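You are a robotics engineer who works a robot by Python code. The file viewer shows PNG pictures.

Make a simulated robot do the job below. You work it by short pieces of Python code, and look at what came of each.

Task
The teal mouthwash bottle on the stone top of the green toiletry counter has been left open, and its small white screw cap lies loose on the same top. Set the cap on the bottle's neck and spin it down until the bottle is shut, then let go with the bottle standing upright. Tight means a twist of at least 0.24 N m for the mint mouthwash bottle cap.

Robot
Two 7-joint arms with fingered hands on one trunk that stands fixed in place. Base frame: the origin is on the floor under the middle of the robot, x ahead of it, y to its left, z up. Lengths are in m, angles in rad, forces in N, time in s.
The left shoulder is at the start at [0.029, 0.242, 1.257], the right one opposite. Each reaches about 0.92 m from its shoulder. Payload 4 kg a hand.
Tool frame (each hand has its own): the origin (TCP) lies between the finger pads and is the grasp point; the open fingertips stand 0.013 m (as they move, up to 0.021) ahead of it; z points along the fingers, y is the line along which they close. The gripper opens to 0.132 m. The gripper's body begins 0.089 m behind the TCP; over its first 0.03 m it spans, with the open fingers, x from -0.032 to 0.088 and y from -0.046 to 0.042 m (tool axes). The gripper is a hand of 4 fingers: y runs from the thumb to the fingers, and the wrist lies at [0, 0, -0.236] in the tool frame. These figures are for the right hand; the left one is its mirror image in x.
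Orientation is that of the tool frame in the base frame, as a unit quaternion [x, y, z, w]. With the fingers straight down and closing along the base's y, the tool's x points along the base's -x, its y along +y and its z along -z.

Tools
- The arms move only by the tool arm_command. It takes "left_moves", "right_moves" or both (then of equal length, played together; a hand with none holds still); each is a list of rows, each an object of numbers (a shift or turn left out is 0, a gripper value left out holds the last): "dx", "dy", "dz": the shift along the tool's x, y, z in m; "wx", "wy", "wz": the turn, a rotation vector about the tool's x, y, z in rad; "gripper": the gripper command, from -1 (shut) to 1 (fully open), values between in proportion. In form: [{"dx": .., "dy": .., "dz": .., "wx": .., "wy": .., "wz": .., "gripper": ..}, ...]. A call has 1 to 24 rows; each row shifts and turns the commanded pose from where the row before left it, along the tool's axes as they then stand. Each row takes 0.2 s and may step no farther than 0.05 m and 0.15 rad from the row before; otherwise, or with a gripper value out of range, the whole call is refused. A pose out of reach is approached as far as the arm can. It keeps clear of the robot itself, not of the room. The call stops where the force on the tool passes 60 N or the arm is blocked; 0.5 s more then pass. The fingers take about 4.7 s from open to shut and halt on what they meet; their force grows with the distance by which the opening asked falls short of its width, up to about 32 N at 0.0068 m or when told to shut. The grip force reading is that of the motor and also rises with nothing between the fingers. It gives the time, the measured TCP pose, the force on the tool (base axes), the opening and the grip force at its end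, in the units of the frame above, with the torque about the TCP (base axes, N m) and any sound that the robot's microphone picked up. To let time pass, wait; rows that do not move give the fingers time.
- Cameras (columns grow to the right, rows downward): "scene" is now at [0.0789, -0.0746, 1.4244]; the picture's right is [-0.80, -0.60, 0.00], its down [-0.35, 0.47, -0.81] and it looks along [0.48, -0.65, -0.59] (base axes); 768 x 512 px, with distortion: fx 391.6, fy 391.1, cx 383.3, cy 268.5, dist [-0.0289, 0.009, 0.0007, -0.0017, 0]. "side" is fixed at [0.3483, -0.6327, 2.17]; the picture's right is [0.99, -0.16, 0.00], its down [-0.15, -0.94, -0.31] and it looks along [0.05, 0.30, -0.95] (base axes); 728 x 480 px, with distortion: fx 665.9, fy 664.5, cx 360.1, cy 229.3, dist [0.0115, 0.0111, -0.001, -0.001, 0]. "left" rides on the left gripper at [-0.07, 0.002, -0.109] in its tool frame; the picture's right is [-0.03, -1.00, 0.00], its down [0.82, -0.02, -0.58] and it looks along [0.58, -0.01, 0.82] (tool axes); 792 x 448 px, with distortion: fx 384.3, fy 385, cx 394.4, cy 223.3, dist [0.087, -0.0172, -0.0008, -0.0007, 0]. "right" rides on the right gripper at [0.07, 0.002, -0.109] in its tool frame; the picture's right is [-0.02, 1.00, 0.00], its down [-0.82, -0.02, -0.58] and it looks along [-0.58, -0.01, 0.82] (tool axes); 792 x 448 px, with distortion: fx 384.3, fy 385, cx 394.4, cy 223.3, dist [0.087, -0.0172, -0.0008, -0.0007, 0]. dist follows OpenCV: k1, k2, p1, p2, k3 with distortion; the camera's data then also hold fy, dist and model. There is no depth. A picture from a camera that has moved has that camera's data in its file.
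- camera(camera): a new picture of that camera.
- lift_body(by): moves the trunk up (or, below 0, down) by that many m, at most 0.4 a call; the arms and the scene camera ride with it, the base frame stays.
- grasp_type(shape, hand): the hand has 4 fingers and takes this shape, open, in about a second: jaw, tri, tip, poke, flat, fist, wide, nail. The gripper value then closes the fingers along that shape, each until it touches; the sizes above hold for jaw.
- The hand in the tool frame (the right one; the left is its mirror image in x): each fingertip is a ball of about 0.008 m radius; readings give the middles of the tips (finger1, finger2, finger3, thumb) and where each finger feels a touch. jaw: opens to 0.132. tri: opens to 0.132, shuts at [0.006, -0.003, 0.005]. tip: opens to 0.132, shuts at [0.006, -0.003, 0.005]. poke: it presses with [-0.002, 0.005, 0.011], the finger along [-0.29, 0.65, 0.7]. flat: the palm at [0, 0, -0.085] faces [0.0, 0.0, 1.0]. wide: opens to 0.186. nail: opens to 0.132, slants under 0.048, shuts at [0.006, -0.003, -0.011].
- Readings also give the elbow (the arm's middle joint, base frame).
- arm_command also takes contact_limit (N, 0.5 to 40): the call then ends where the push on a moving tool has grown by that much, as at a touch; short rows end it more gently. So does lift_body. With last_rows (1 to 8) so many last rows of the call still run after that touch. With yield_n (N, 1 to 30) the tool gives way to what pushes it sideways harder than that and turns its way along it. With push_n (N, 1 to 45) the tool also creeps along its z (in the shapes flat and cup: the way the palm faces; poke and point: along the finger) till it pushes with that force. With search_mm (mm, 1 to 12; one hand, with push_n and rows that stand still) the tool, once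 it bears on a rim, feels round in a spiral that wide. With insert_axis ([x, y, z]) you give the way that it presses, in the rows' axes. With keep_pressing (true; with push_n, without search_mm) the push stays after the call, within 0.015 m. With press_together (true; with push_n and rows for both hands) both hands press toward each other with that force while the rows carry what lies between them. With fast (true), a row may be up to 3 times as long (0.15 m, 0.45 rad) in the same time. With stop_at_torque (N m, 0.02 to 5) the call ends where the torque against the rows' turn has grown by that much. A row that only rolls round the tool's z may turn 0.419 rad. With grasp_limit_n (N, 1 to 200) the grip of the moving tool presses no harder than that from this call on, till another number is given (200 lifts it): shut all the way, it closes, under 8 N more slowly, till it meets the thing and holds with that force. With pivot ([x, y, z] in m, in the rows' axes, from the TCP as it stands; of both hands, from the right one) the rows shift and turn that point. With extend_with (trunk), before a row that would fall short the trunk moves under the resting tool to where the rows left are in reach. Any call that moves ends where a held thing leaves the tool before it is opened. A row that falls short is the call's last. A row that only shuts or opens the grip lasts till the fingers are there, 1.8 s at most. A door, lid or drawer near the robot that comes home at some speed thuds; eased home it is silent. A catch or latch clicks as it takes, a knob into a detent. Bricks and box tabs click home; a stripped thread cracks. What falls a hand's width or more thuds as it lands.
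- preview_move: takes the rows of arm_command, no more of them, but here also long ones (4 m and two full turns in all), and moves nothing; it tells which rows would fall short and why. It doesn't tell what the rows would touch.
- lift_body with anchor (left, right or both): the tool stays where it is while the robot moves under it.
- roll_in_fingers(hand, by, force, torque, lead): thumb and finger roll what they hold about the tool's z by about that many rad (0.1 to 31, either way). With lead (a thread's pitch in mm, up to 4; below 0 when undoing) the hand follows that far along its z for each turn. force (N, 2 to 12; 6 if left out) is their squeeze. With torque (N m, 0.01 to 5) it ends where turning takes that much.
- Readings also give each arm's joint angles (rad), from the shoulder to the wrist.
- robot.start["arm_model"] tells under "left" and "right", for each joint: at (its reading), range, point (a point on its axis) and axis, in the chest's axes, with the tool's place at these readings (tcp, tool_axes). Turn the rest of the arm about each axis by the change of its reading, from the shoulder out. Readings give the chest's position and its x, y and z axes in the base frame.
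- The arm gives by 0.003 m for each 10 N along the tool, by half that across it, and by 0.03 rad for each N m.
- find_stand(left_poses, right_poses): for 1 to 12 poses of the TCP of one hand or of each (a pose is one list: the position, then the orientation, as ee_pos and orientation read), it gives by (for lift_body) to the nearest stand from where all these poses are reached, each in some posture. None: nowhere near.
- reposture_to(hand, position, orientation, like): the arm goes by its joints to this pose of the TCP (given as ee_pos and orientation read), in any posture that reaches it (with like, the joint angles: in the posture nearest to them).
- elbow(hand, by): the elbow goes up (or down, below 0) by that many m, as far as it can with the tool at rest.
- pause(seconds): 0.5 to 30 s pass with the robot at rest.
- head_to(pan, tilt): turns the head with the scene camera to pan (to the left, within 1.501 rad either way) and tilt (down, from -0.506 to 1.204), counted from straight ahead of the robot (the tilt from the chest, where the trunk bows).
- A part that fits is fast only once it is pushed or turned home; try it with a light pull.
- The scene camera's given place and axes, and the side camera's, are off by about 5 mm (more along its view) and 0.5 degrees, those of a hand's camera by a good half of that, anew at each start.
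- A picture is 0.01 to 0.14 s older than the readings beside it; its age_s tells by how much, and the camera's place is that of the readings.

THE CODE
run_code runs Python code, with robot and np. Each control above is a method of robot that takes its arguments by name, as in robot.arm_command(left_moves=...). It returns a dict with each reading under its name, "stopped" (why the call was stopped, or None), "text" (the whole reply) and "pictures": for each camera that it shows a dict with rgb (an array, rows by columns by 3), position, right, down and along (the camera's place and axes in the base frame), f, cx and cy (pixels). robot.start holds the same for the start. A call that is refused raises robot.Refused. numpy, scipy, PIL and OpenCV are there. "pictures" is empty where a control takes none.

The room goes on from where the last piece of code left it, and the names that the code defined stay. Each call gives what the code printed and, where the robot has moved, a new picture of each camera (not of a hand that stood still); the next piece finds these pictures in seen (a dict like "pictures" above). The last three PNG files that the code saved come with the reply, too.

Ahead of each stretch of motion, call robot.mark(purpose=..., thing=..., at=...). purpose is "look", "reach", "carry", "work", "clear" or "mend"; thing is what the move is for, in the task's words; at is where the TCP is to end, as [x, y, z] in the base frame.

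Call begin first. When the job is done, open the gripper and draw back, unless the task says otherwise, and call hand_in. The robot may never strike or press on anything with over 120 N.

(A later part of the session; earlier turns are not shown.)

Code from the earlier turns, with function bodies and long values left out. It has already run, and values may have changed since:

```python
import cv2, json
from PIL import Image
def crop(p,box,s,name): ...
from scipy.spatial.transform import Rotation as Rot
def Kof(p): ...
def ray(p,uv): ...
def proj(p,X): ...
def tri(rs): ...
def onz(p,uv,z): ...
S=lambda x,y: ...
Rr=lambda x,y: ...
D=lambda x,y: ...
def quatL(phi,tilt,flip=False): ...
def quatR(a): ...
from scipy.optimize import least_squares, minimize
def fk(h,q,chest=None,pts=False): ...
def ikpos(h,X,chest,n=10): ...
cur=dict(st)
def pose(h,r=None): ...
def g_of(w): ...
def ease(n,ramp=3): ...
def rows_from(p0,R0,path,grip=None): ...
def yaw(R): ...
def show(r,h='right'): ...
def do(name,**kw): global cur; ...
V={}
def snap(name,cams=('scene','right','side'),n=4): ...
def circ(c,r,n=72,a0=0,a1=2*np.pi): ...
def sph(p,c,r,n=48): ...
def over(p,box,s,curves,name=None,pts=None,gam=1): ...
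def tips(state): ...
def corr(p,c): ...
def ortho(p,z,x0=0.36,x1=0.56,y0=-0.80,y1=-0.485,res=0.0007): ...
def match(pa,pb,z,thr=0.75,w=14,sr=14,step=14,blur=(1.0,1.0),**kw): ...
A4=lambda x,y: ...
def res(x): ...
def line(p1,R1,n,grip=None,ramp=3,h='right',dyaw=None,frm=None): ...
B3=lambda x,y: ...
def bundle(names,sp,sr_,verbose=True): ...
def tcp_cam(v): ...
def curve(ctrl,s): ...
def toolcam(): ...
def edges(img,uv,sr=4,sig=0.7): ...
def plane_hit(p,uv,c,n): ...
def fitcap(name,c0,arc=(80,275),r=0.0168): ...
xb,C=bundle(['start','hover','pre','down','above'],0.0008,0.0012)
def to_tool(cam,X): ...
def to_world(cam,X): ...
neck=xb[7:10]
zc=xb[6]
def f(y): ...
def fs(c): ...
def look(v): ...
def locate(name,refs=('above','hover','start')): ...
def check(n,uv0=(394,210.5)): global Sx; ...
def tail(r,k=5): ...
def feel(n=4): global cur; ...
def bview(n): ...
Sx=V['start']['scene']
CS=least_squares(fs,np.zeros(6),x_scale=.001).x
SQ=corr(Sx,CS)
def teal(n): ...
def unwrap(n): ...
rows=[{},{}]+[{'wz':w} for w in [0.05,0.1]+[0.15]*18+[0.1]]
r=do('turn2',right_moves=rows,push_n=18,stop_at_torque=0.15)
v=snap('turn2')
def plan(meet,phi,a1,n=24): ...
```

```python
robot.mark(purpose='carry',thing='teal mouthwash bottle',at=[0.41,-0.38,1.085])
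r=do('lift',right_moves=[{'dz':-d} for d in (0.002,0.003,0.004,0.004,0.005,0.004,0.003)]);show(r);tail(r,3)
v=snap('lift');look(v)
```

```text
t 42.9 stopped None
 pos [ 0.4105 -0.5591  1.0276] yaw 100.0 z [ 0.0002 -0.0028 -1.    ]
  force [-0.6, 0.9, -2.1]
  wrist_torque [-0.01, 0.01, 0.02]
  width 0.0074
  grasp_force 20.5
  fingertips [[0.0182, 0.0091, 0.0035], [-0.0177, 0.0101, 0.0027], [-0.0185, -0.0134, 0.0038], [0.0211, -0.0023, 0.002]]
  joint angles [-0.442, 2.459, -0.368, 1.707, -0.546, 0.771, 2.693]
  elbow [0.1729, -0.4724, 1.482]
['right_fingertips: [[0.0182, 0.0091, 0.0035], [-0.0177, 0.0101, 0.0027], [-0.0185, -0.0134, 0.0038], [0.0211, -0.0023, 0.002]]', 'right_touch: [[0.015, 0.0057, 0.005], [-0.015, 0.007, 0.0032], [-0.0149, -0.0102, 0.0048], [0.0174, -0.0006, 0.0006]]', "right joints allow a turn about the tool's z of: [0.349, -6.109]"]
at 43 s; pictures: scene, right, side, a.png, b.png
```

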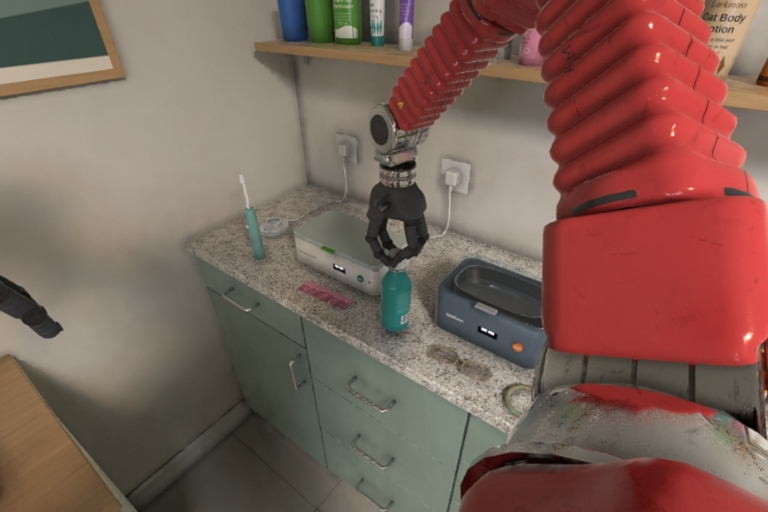

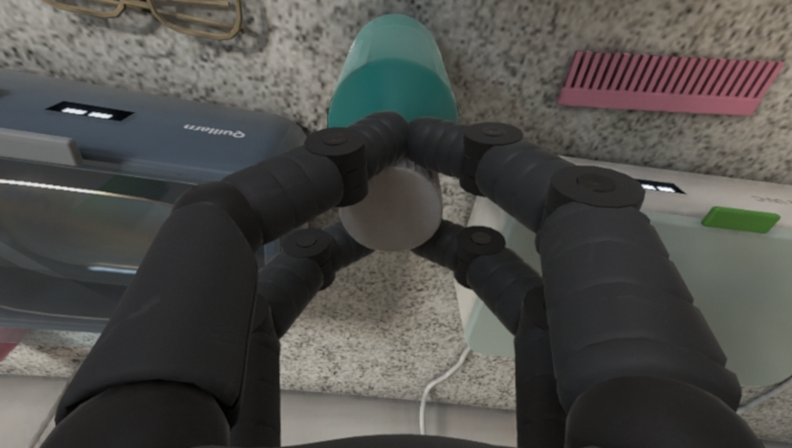

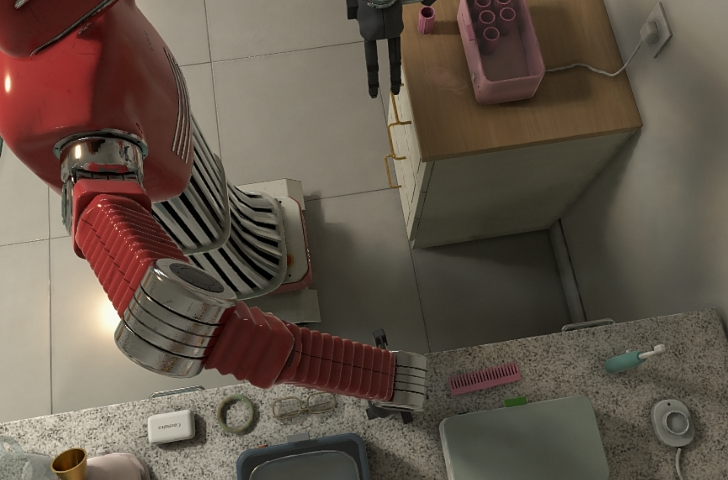

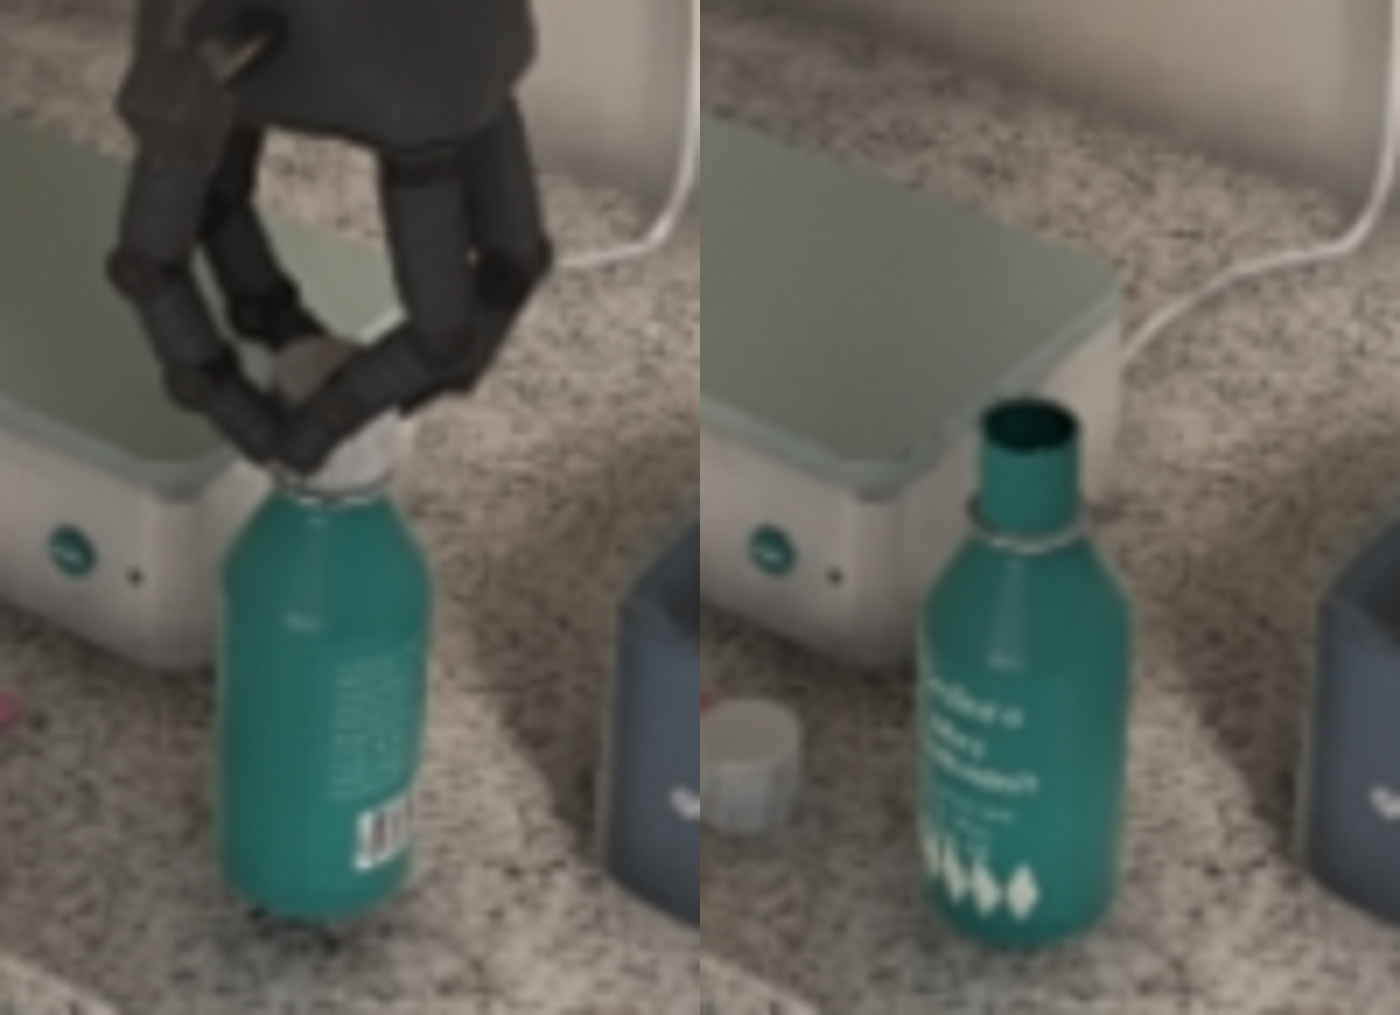

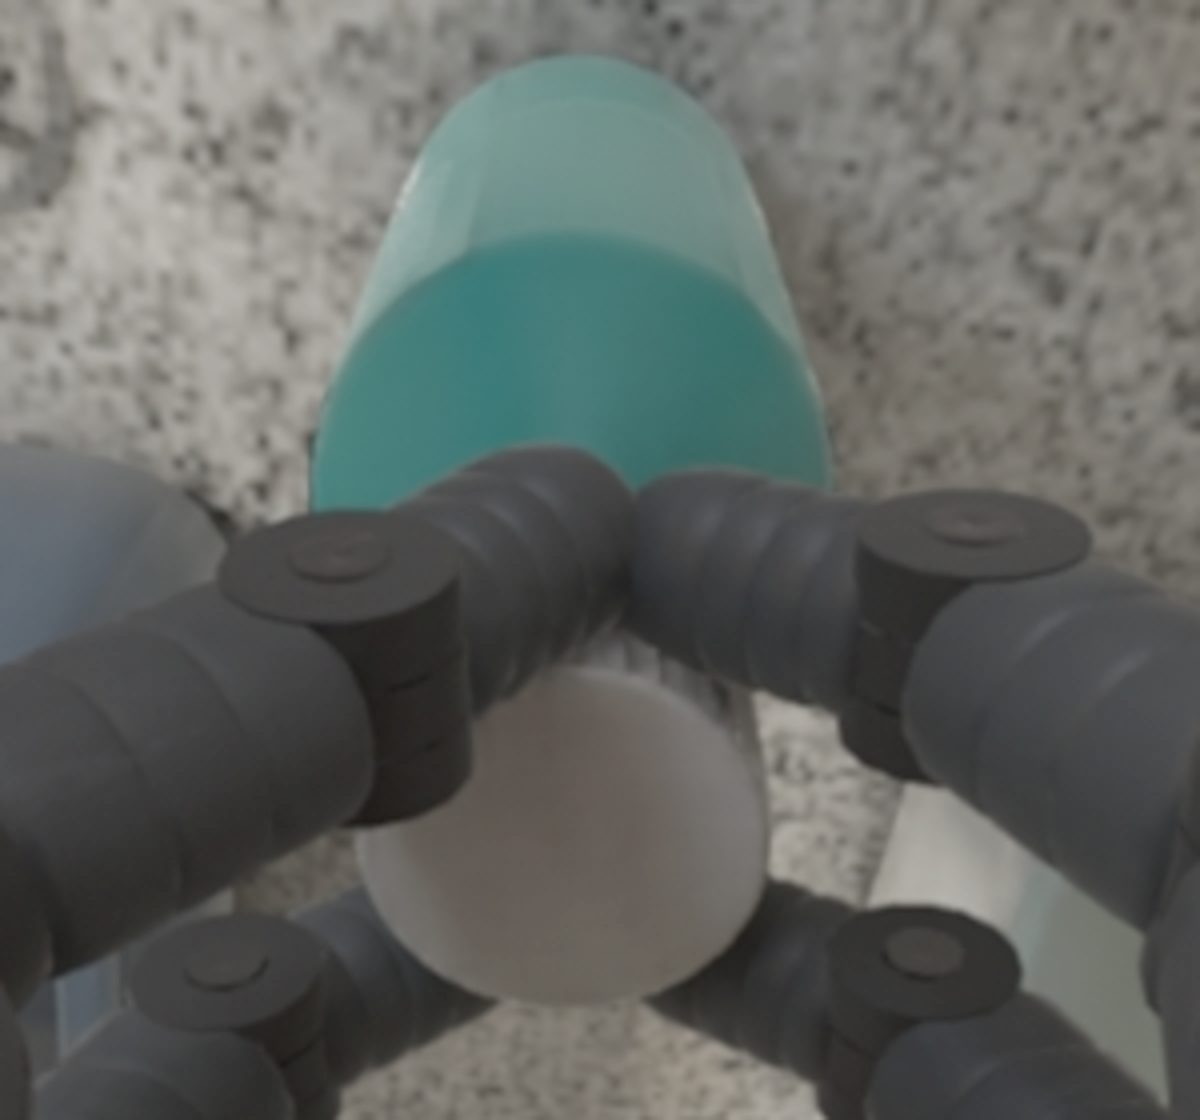

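```python
meet=np.array([0.41,-0.38,1.085]);phi=0.2;n=24
p,R=pose('right');a0=yaw(R);a1=np.radians(225);s=ease(n,3)
X=curve([p,p+[0,0.005,0.035],[meet[0],meet[1]-0.11,meet[2]],meet],s)
rr=rows_from(p,quatR(a0),[(X[i],quatR(a0+(a1-a0)*s[i])) for i in range(n)])
RLt=quatL(phi,0);tl=meet-[0,0,0.100]-RLt.apply([0,0,0.055])
rl=line(tl,RLt,n,g_of(0.098),h='left')
t=robot.preview_move(right_moves=rr,left_moves=rl)['text'];print(t)
if t.startswith('every'):
    r=do('meet',right_moves=rr,left_moves=rl);show(r);show(r,'left');tail(r,2)
    v=snap('meet',cams=('scene','right','left','side'))
    crop(v['scene'],(150,130,400,400),4,'a.png')
```

```text
every row is in reach
left fingertips at the last pose, as now bent (base frame): [[0.472, -0.316, 1.005], [0.472, -0.316, 0.969], [0.327, -0.346, 0.968], [0.327, -0.346, 1.004]]
right fingertips at the last pose, as now bent (base frame): [[0.39, -0.387, 1.082], [0.415, -0.36, 1.082], [0.431, -0.377, 1.081], [0.396, -0.397, 1.083]]
t 48.8 stopped None
 pos [ 0.41   -0.3796  1.0854] yaw -134.8 z [-0.0003 -0.0045 -1.    ]
  force [-0.2, 0.0, -1.0]
  wrist_torque [0.01, 0.01, 0.05]
  width 0.0073
  grasp_force 19.7
  fingertips [[0.0182, 0.0091, 0.0035], [-0.0177, 0.0101, 0.0027], [-0.0185, -0.0134, 0.0038], [0.0211, -0.0023, 0.002]]
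  joint angles [-0.337, 2.283, 0.183, 2.042, -1.051, 1.075, 1.323]
  elbow [0.1426, -0.5102, 1.468]
t 48.8 stopped None
 pos [ 0.3989 -0.3259  0.9857] yaw 39.4 z [ 0.199  -0.98   -0.0034]
  force [-0.7, -0.2, -0.2]
  wrist_torque [-0.01, 0.0, 0.03]
  width 0.0976
  grasp_force 0.1
  fingertips [[-0.0186, 0.056, 0.0062], [0.0179, 0.0572, 0.0057], [0.0179, -0.056, 0.0061], [-0.0181, -0.0572, 0.0058]]
  joint angles [0.764, 0.033, -1.401, 1.51, -2.705, 0.047, -1.288]
  elbow [0.2701, 0.2238, 0.9983]
['right_touch: [[0.0146, 0.0058, 0.0052], [-0.014, 0.0068, 0.0039], [-0.0145, -0.0097, 0.0053], [0.0169, -0.0008, 0.0009]]', "right joints allow a turn about the tool's z of: [1.92, -4.363]"]
at 49 s; pictures: scene, right, left, side, a.png
```

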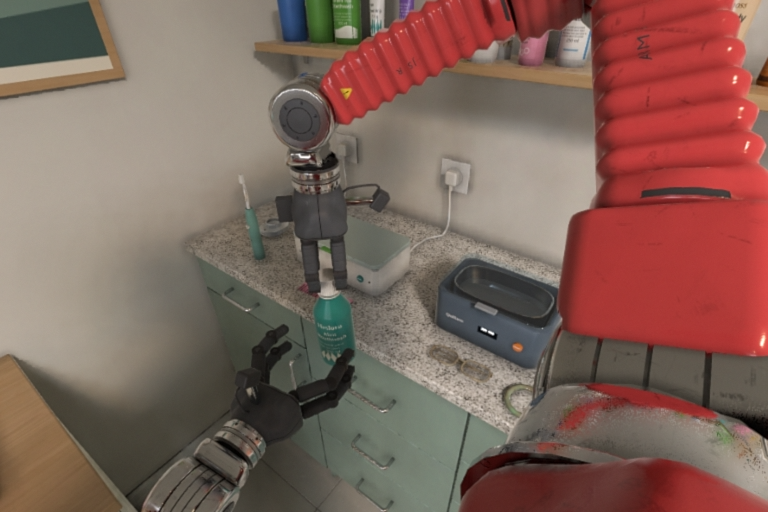

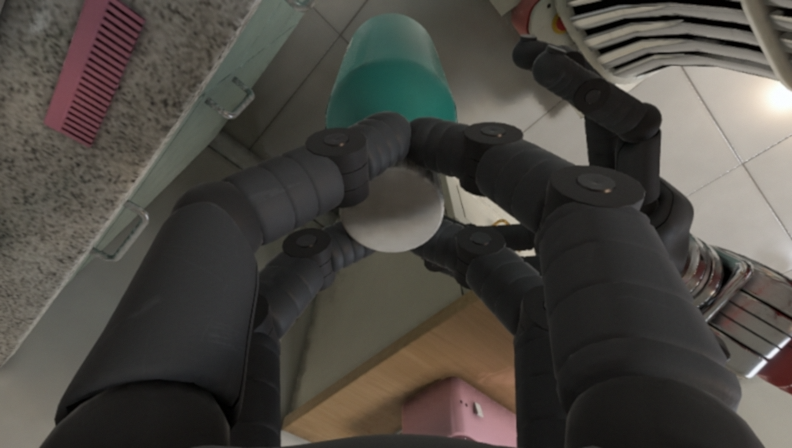

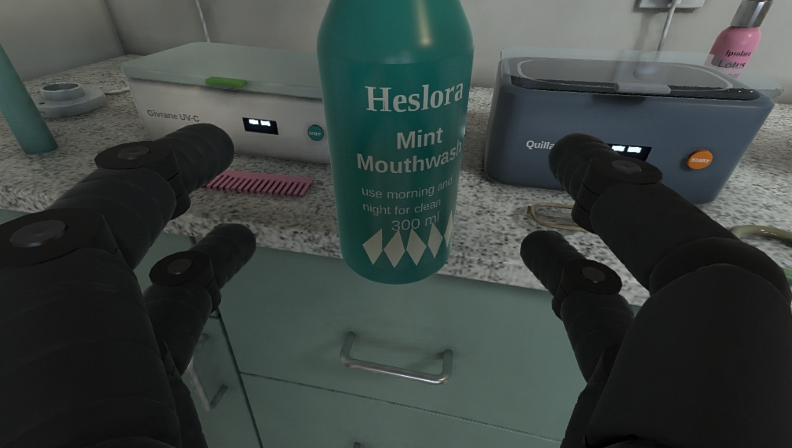

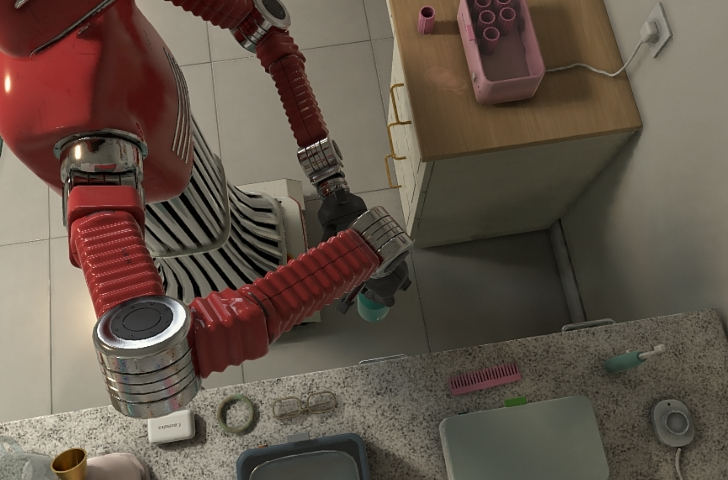

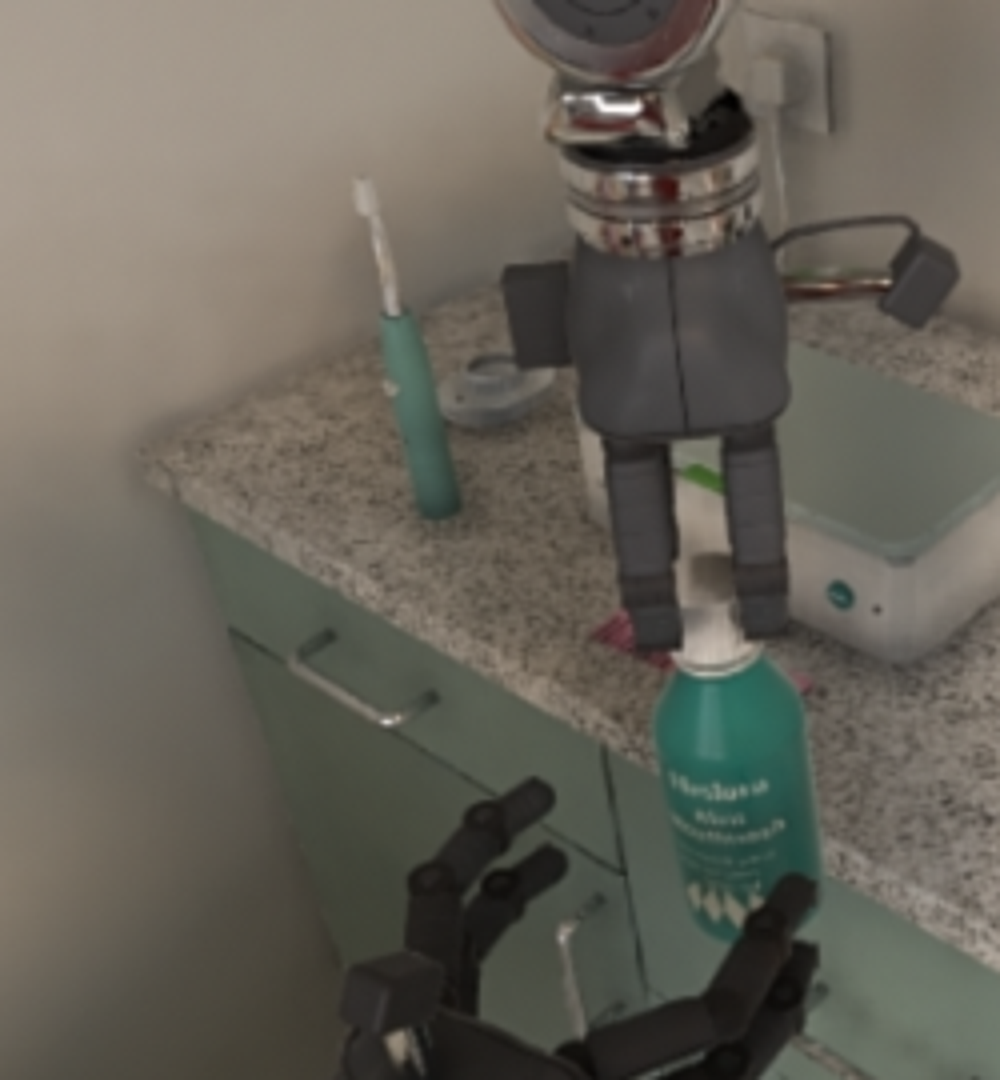

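```python
robot.mark(purpose='reach',thing='teal mouthwash bottle',at=[0.408,-0.379,0.985])
s=np.diff(np.r_[0,ease(7,2)])
rows=[{'dz':0.0535*d,'dy':-0.002*d,'gripper':g_of(0.074)} for d in s]+[{'gripper':-1}]
r=do('hold',left_moves=rows,grasp_limit_n=20);show(r);show(r,'left');print([l for l in r['text'].split('\n') if 'touch' in l or 'sound' in l or 'mean' in l])
v=snap('hold',cams=('scene','right','left'))
crop(v['scene'],(230,200,400,400),5,'a.png');crop(v['right'],(0,0,792,448),1,'b.png')
```

```text
t 52.1 stopped None
 pos [ 0.41   -0.3794  1.0854] yaw -135.0 z [-0.0011 -0.0026 -1.    ]
  force [0.6, -0.1, -2.3]
  wrist_torque [0.0, -0.02, -0.03]
  width 0.0073
  grasp_force 20.4
  fingertips [[0.0182, 0.0091, 0.0035], [-0.0177, 0.0101, 0.0027], [-0.0185, -0.0134, 0.0038], [0.0211, -0.0023, 0.002]]
  joint angles [-0.337, 2.281, 0.183, 2.042, -1.051, 1.075, 1.323]
  elbow [0.1426, -0.5102, 1.468]
t 52.1 stopped None
 pos [ 0.4071 -0.3783  0.9855] yaw 50.8 z [ 0.2009 -0.9796 -0.0018]
  force [0.3, -0.7, 0.0]
  wrist_torque [0.01, 0.04, 0.04]
  width 0.0519
  grasp_force 19.6
  fingertips [[-0.0177, 0.0344, 0.0049], [0.0184, 0.034, 0.0052], [0.0187, -0.0345, 0.0047], [-0.0185, -0.0322, 0.0048]]
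  joint angles [0.799, -0.122, -1.419, 1.312, -2.686, 0.003, -1.293]
  elbow [0.2759, 0.1709, 1.0107]
['left_touch: [[-0.0191, 0.0302, 0.0049], [0.0186, 0.0284, 0.0049], [0.0184, -0.0283, 0.0054], [-0.0177, -0.028, 0.0043]]', 'right_touch: [[0.0146, 0.006, 0.0051], [-0.0139, 0.0075, 0.0045], [-0.015, -0.0101, 0.0043], [0.0171, -0.001, 0.0017]]']
at 52 s; pictures: scene, left, side, a.png, b.png
```

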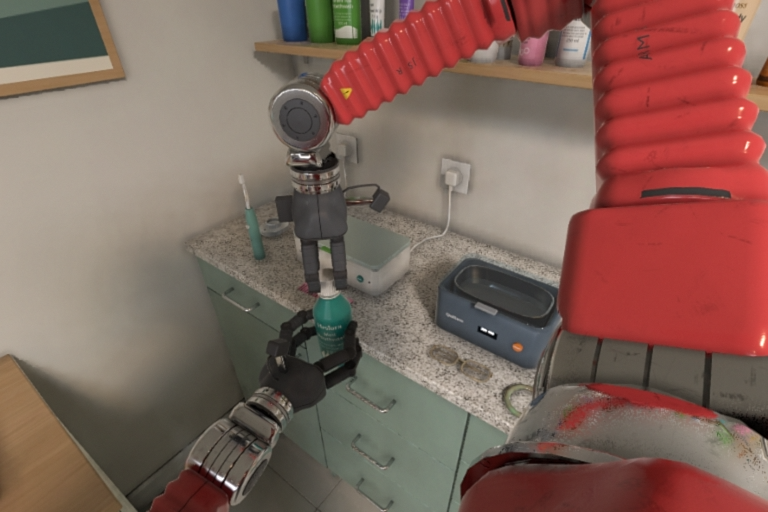

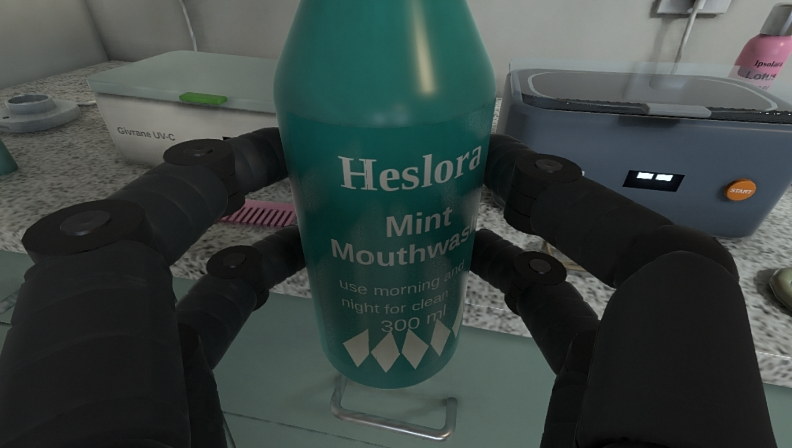

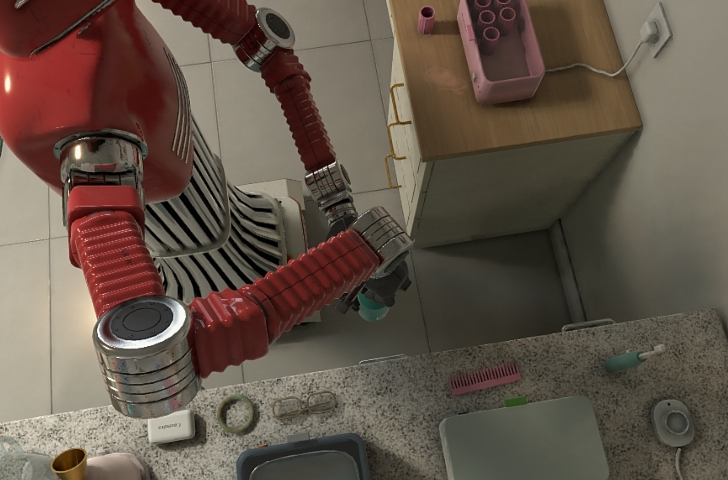

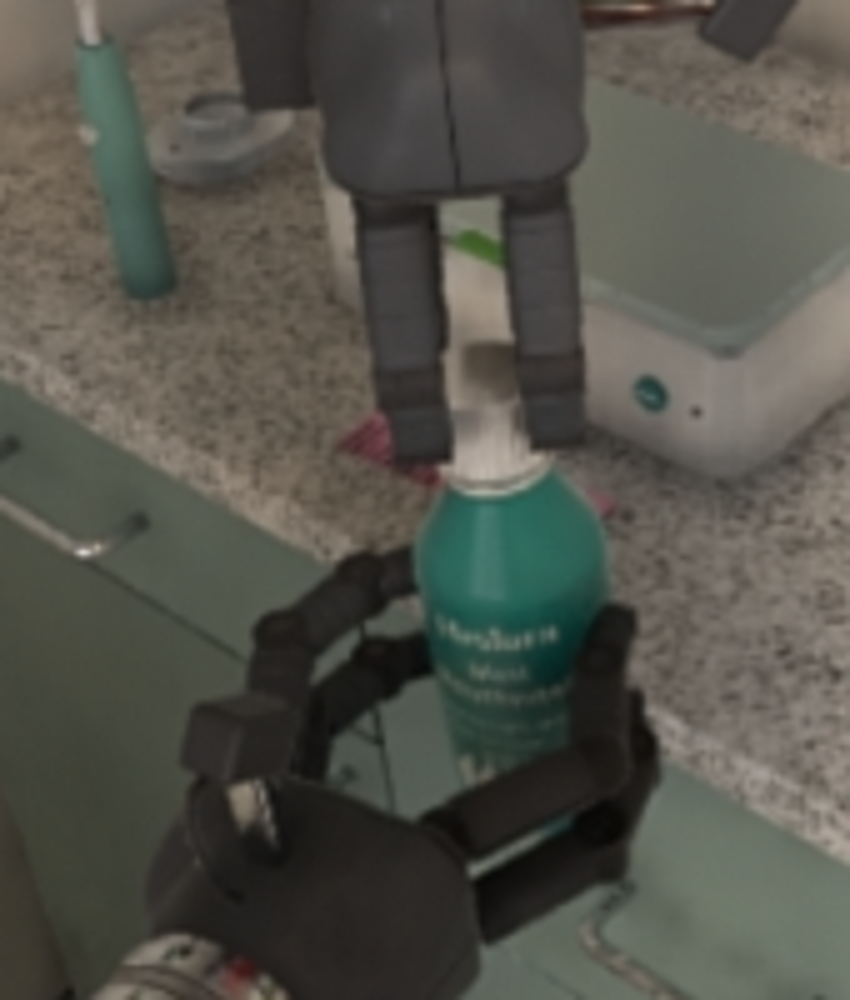

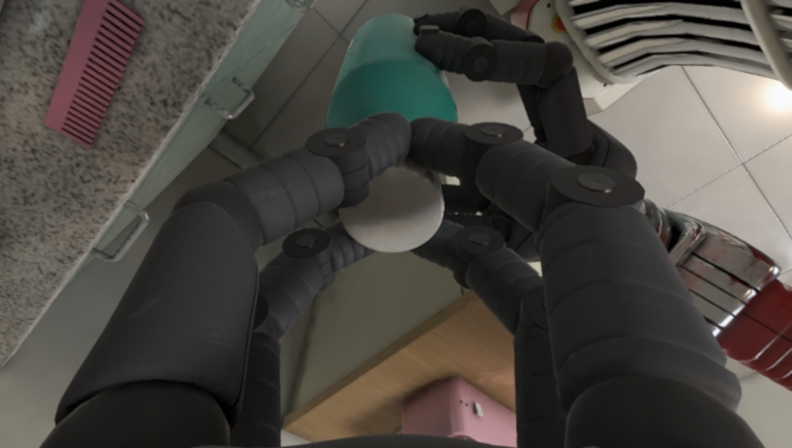

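```python
robot.mark(purpose='work',thing='white screw cap',at=[0.41,-0.38,1.085])
rows=[{'wz':w,'wx':0.018*w,'dz':0.0005*w} for w in [0.02,0.04]+[0.05]*22]
r=do('tight1',right_moves=rows,stop_at_torque=0.30);show(r);show(r,'left');tail(r,3)
v=snap('tight1',cams=('scene','right','left'))
crop(v['scene'],(230,200,400,400),5,'a.png')
Image.fromarray(np.hstack([over(V[n]['right'],(320,90,480,270),5,[],None,gam=.6) for n in('hold','tight1')])).save('b.png')
Image.fromarray(np.hstack([over(V[n]['left'],(230,0,550,420),2,[],None,gam=.7) for n in('hold','tight1')])).save('c.png')
```

```text
t 54.9 stopped stopped in row 6 (right hand): the torque grew by the amount asked; the commanded pose is now the measured one
 pos [ 0.4098 -0.3795  1.0854] yaw -148.1 z [-0.0008 -0.0044 -1.    ]
  force [0.6, -0.3, -2.4]
  wrist_torque [0.05, -0.03, 0.22]
  width 0.0073
  grasp_force 19.9
  fingertips [[0.0182, 0.0091, 0.0035], [-0.0177, 0.0101, 0.0027], [-0.0185, -0.0134, 0.0038], [0.0211, -0.0023, 0.002]]
  joint angles [-0.328, 2.325, 0.148, 2.044, -1.018, 1.033, 1.534]
  elbow [0.1456, -0.4947, 1.4755]
t 54.9 stopped stopped in row 6 (right hand): the torque grew by the amount asked; the commanded pose is now the measured one
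 pos [ 0.405  -0.3785  0.9862] yaw 64.4 z [ 0.1862 -0.9825 -0.0047]
  force [-0.6, -0.7, 0.6]
  wrist_torque [-0.01, 0.04, -0.2]
  width 0.052
  grasp_force 19.9
  fingertips [[-0.0177, 0.0344, 0.0049], [0.0184, 0.034, 0.0052], [0.018, -0.0328, 0.0048], [-0.0185, -0.0322, 0.0048]]
  joint angles [0.826, -0.117, -1.445, 1.307, -2.67, -0.014, -1.278]
  elbow [0.2815, 0.1728, 1.0173]
['right_touch: [[0.0146, 0.006, 0.0052], [-0.0145, 0.0067, 0.0035], [-0.0159, -0.0107, 0.0061], [0.0177, -0.0013, 0.0009]]', "right joints allow a turn about the tool's z of: [1.571, -4.712]", 'stopped in row 6 (right hand): the torque grew by the amount asked; the commanded pose is now the measured one']
at 55 s; pictures: scene, right, left, side, a.png, b.png, c.png
```

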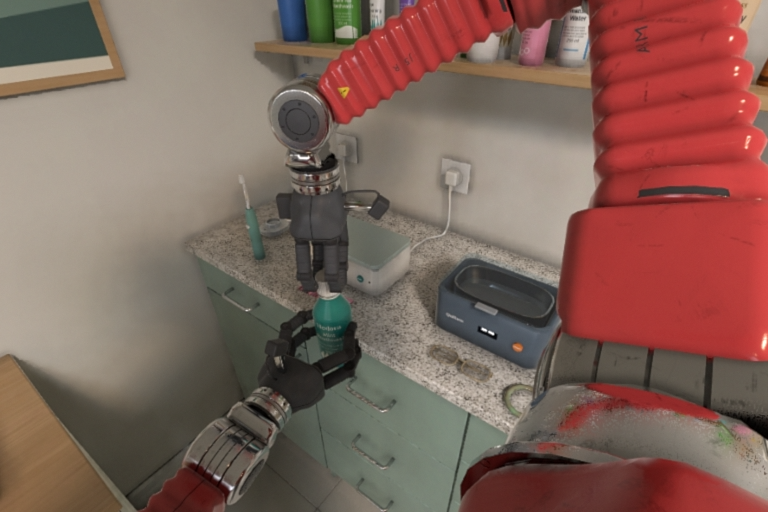

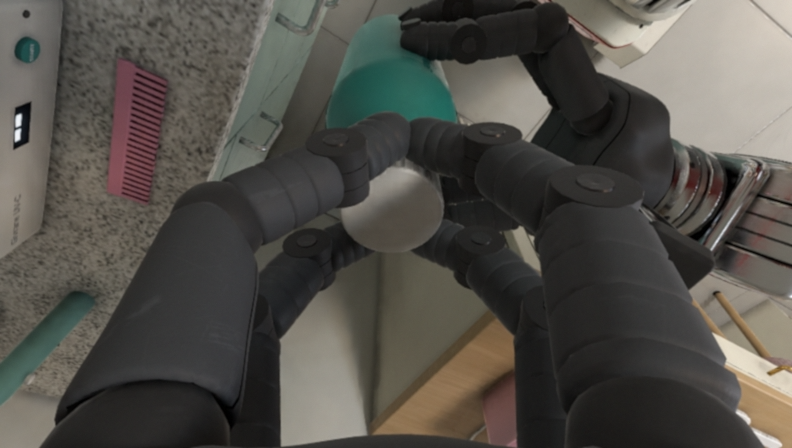

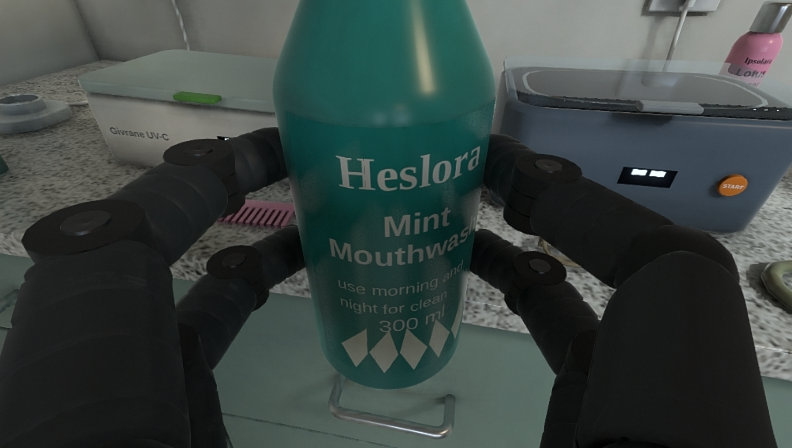

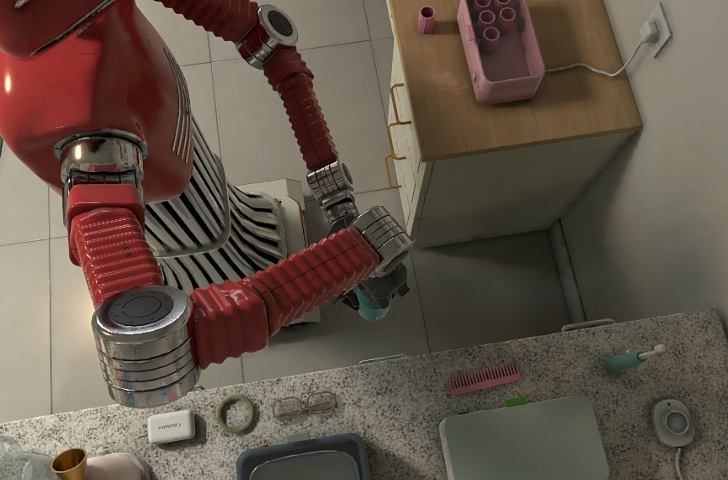

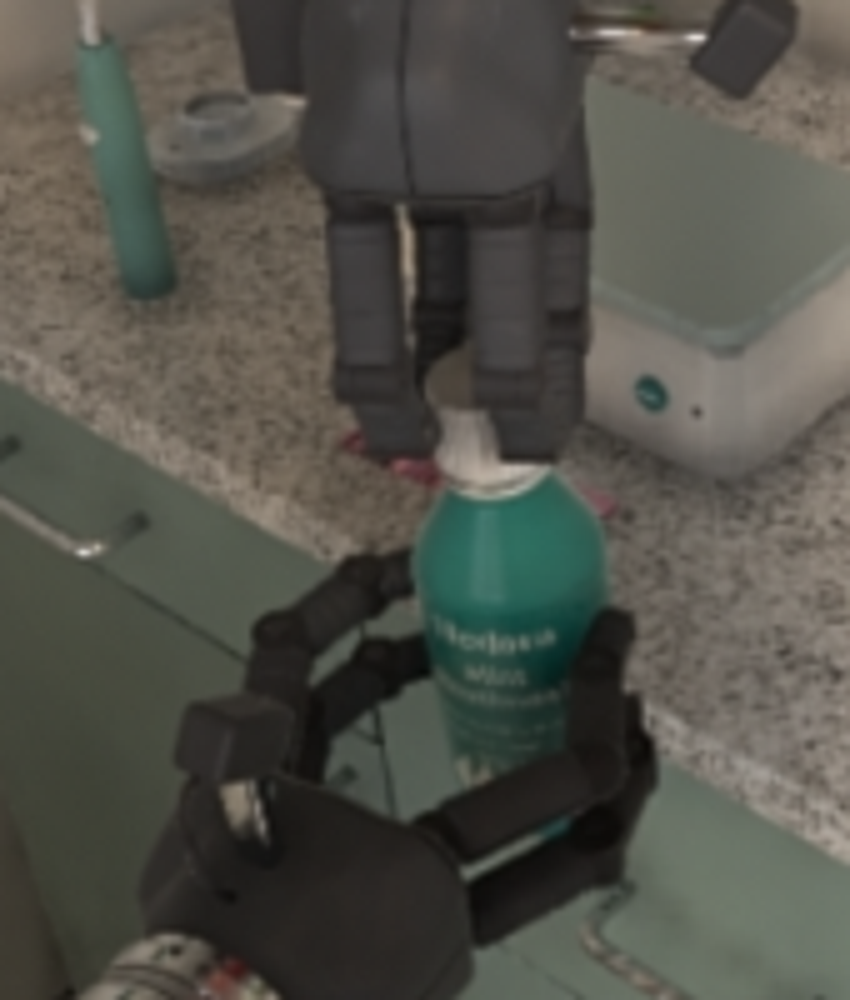

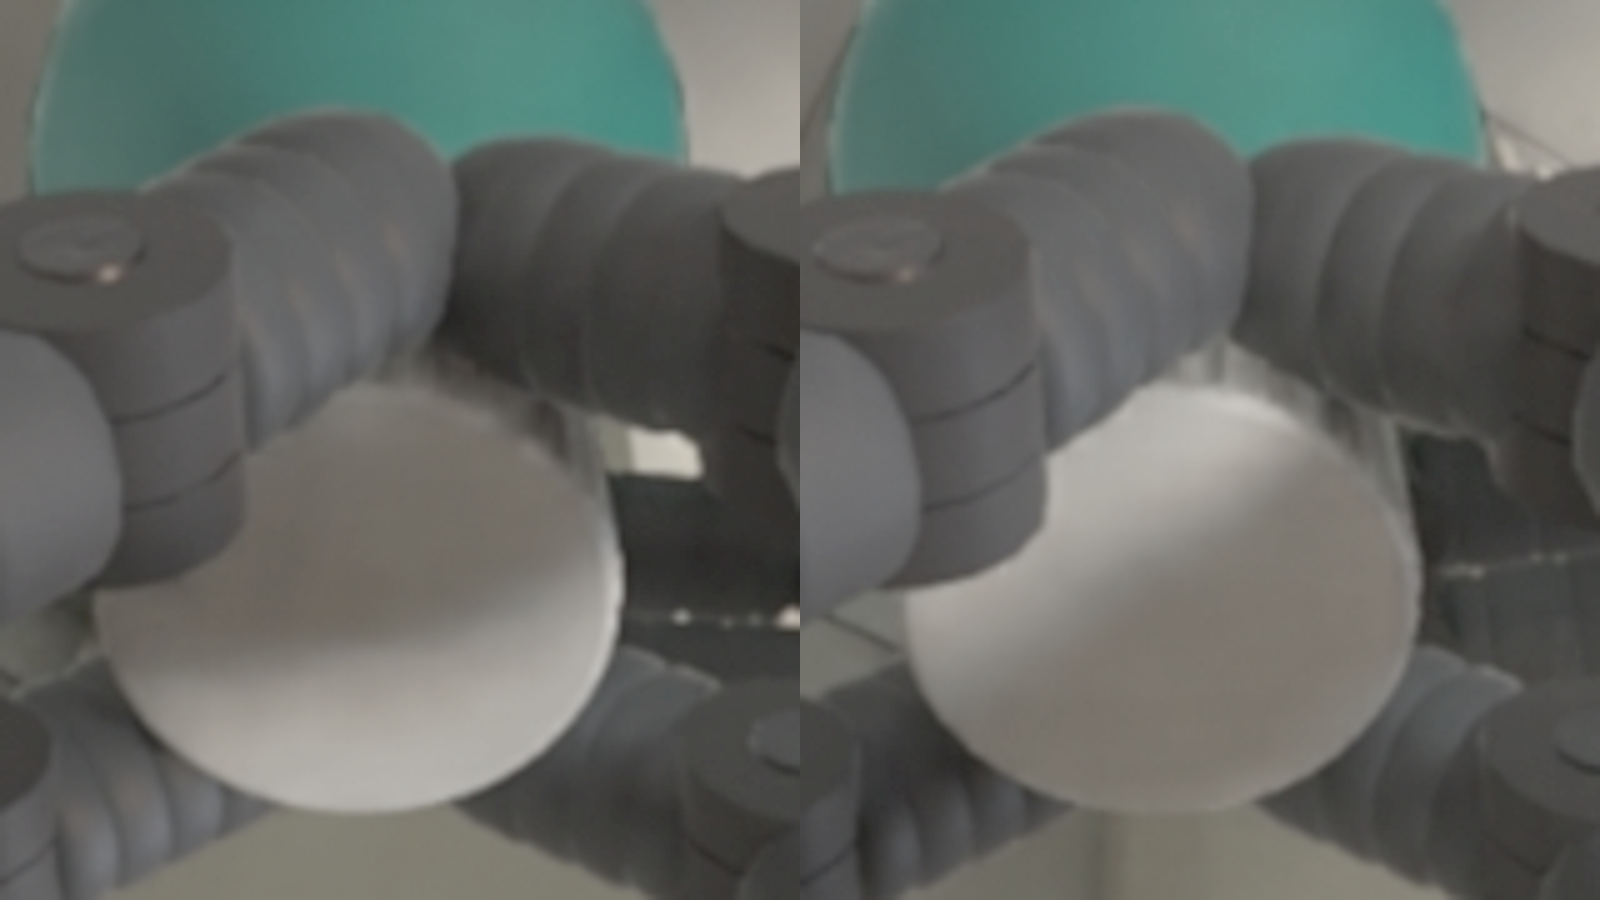

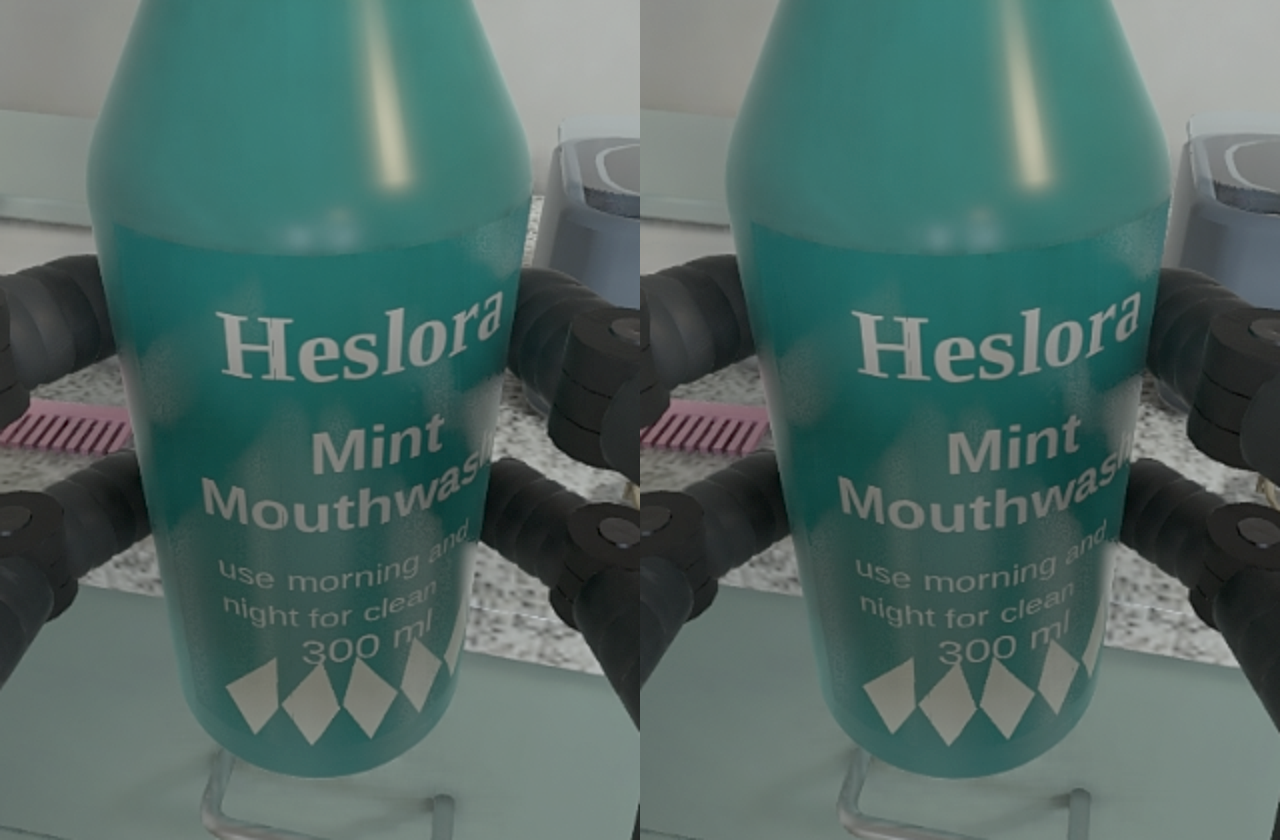

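```python
rows=[{'wz':w,'wx':0.018*w,'dz':0.0005*w} for w in [0.02]*4]
r=do('tight2',right_moves=rows,stop_at_torque=0.25);show(r);tail(r,2)
print('left',r['left_wrist_torque'],r['left_force'])
r=robot.pause(seconds=0.5);cur={**cur,**r};print(r['right_wrist_torque'],r['left_wrist_torque']);tail(r,2)
```

```text
t 56.3 stopped None
 pos [ 0.4085 -0.3788  1.0851] yaw -152.3 z [ 0.0014 -0.0058 -1.    ]
  force [-0.6, 0.7, -2.1]
  wrist_torque [0.04, -0.05, 0.34]
  width 0.0073
  grasp_force 20.1
  fingertips [[0.0182, 0.0091, 0.0035], [-0.0177, 0.0101, 0.0027], [-0.0185, -0.0134, 0.0038], [0.0211, -0.0023, 0.002]]
  joint angles [-0.323, 2.335, 0.138, 2.046, -1.005, 1.023, 1.597]
  elbow [0.1414, -0.4939, 1.4772]
['right_touch: [[0.0156, 0.0067, 0.0066], [-0.0143, 0.0076, 0.0026], [-0.0141, -0.0096, 0.007], [0.0171, -0.0015, 0.0016]]', "right joints allow a turn about the tool's z of: [1.571, -4.712]"]
left [-0.03, 0.04, -0.36] [-0.4, 0.0, 0.4]
[0.0, -0.04, 0.34] [-0.03, 0.02, -0.34]
['right_fingertips: [[0.0182, 0.0091, 0.0035], [-0.0177, 0.0101, 0.0027], [-0.0185, -0.0134, 0.0038], [0.0211, -0.0023, 0.002]]', 'right_touch: [[0.0147, 0.0052, 0.0074], [-0.015, 0.007, 0.0025], [-0.0156, -0.0104, 0.007], [0.017, -0.0011, 0.0026]]']
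at 57 s; pictures: scene, right, side
```

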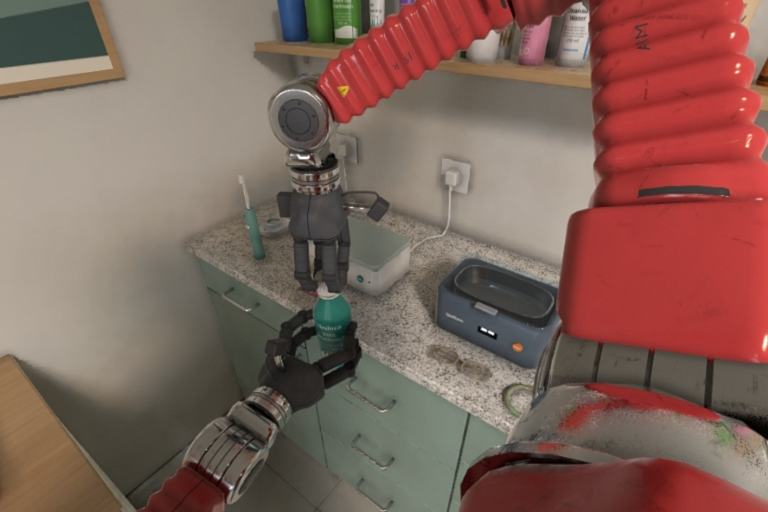

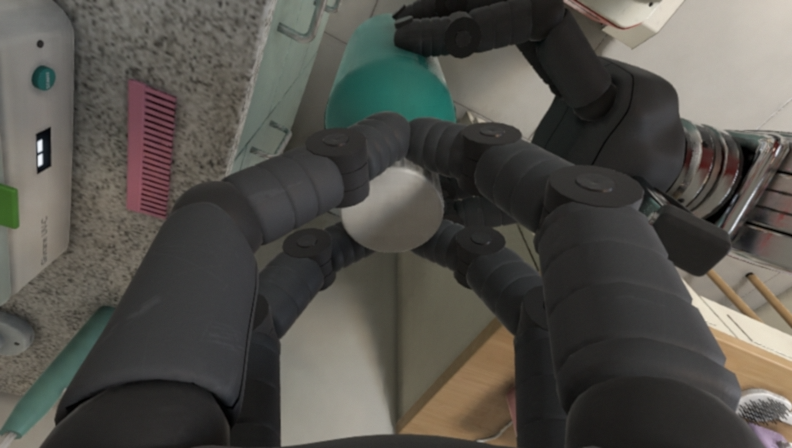

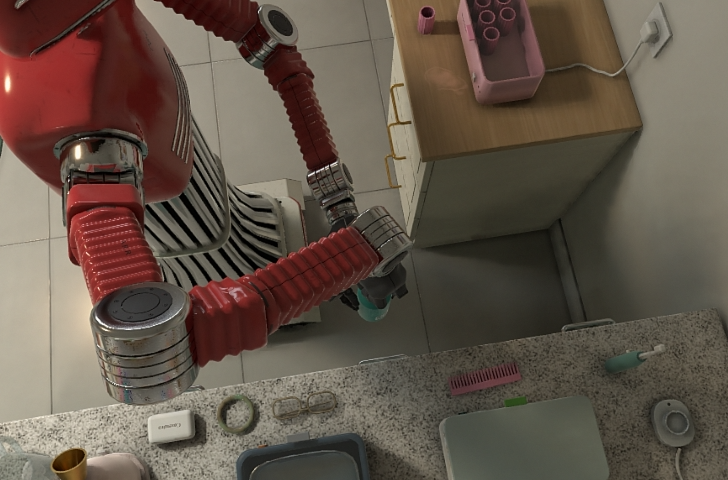

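```python
n=18
p,R=np.array([0.4098,-0.3795,1.0854]),quatR(np.radians(207.3))*Rot.from_rotvec([0,0,0])
a0=np.radians(207.3);a1=np.radians(177);s=ease(n,3)
end=np.array([0.4086,-0.5585,1.023])
X=curve([p,[0.409,-0.47,1.085],[0.4086,-0.555,1.07],end],s)
rr=rows_from(p,R,[(X[i],quatR(a0+(a1-a0)*s[i])*Rot.from_rotvec(np.array([0.004,-0.018,0])*s[i])) for i in range(n)])
rl=[{'dz':-0.065*d} for d in np.diff(np.r_[0,ease(10,3)])]+[{}]*(n-10)
t=robot.preview_move(right_moves=rr,left_moves=rl)['text'];print(t)
if t.startswith('every'):
    robot.mark(purpose='clear',thing='teal mouthwash bottle',at=[0.394,-0.315,0.985])
    r=do('letgoL',left_moves=[{'gripper':g_of(0.095)}]);print(r['stopped'],r['left_width'],r['right_force'],r['right_wrist_torque'],r['right_width'])
    if r['stopped'] is None and r['left_width']>0.085:
        robot.mark(purpose='carry',thing='teal mouthwash bottle',at=[0.4086,-0.5585,1.014])
        r=do('back',right_moves=rr,left_moves=rl);show(r);tail(r,2)
    v=snap('back',cams=('scene','right','left'));look(v)
```

```text
every row is in reach
left fingertips at the last pose, as now bent (base frame): [[0.429, -0.313, 1.004], [0.428, -0.313, 0.968], [0.362, -0.326, 0.968], [0.363, -0.325, 1.004]]
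right fingertips at the last pose, as now bent (base frame): [[0.391, -0.55, 1.02], [0.427, -0.55, 1.021], [0.425, -0.573, 1.02], [0.387, -0.56, 1.021]]
None 0.0939 [0.0, 0.4, -1.6] [0.04, 0.02, -0.03] 0.0073
t 62.7 stopped None
 pos [ 0.4081 -0.5584  1.0231] yaw 177.3 z [ 0.0197 -0.0125 -0.9997]
  force [-0.7, 1.3, -2.6]
  wrist_torque [0.0, 0.01, -0.02]
  width 0.0073
  grasp_force 20.1
  fingertips [[0.0182, 0.0091, 0.0035], [-0.0177, 0.0101, 0.0027], [-0.0185, -0.0134, 0.0038], [0.0211, -0.0023, 0.002]]
  joint angles [-0.302, 2.147, -0.183, 1.731, -1.047, 0.979, 1.672]
  elbow [0.1192, -0.5418, 1.4254]
['right_touch: [[0.0154, 0.0064, 0.0047], [-0.0148, 0.0071, 0.0035], [-0.0147, -0.0098, 0.0049], [0.0169, -0.0007, 0.0016]]', "right joints allow a turn about the tool's z of: [1.745, -4.712]"]
at 63 s; pictures: scene, right, left, side, a.png, b.png
```

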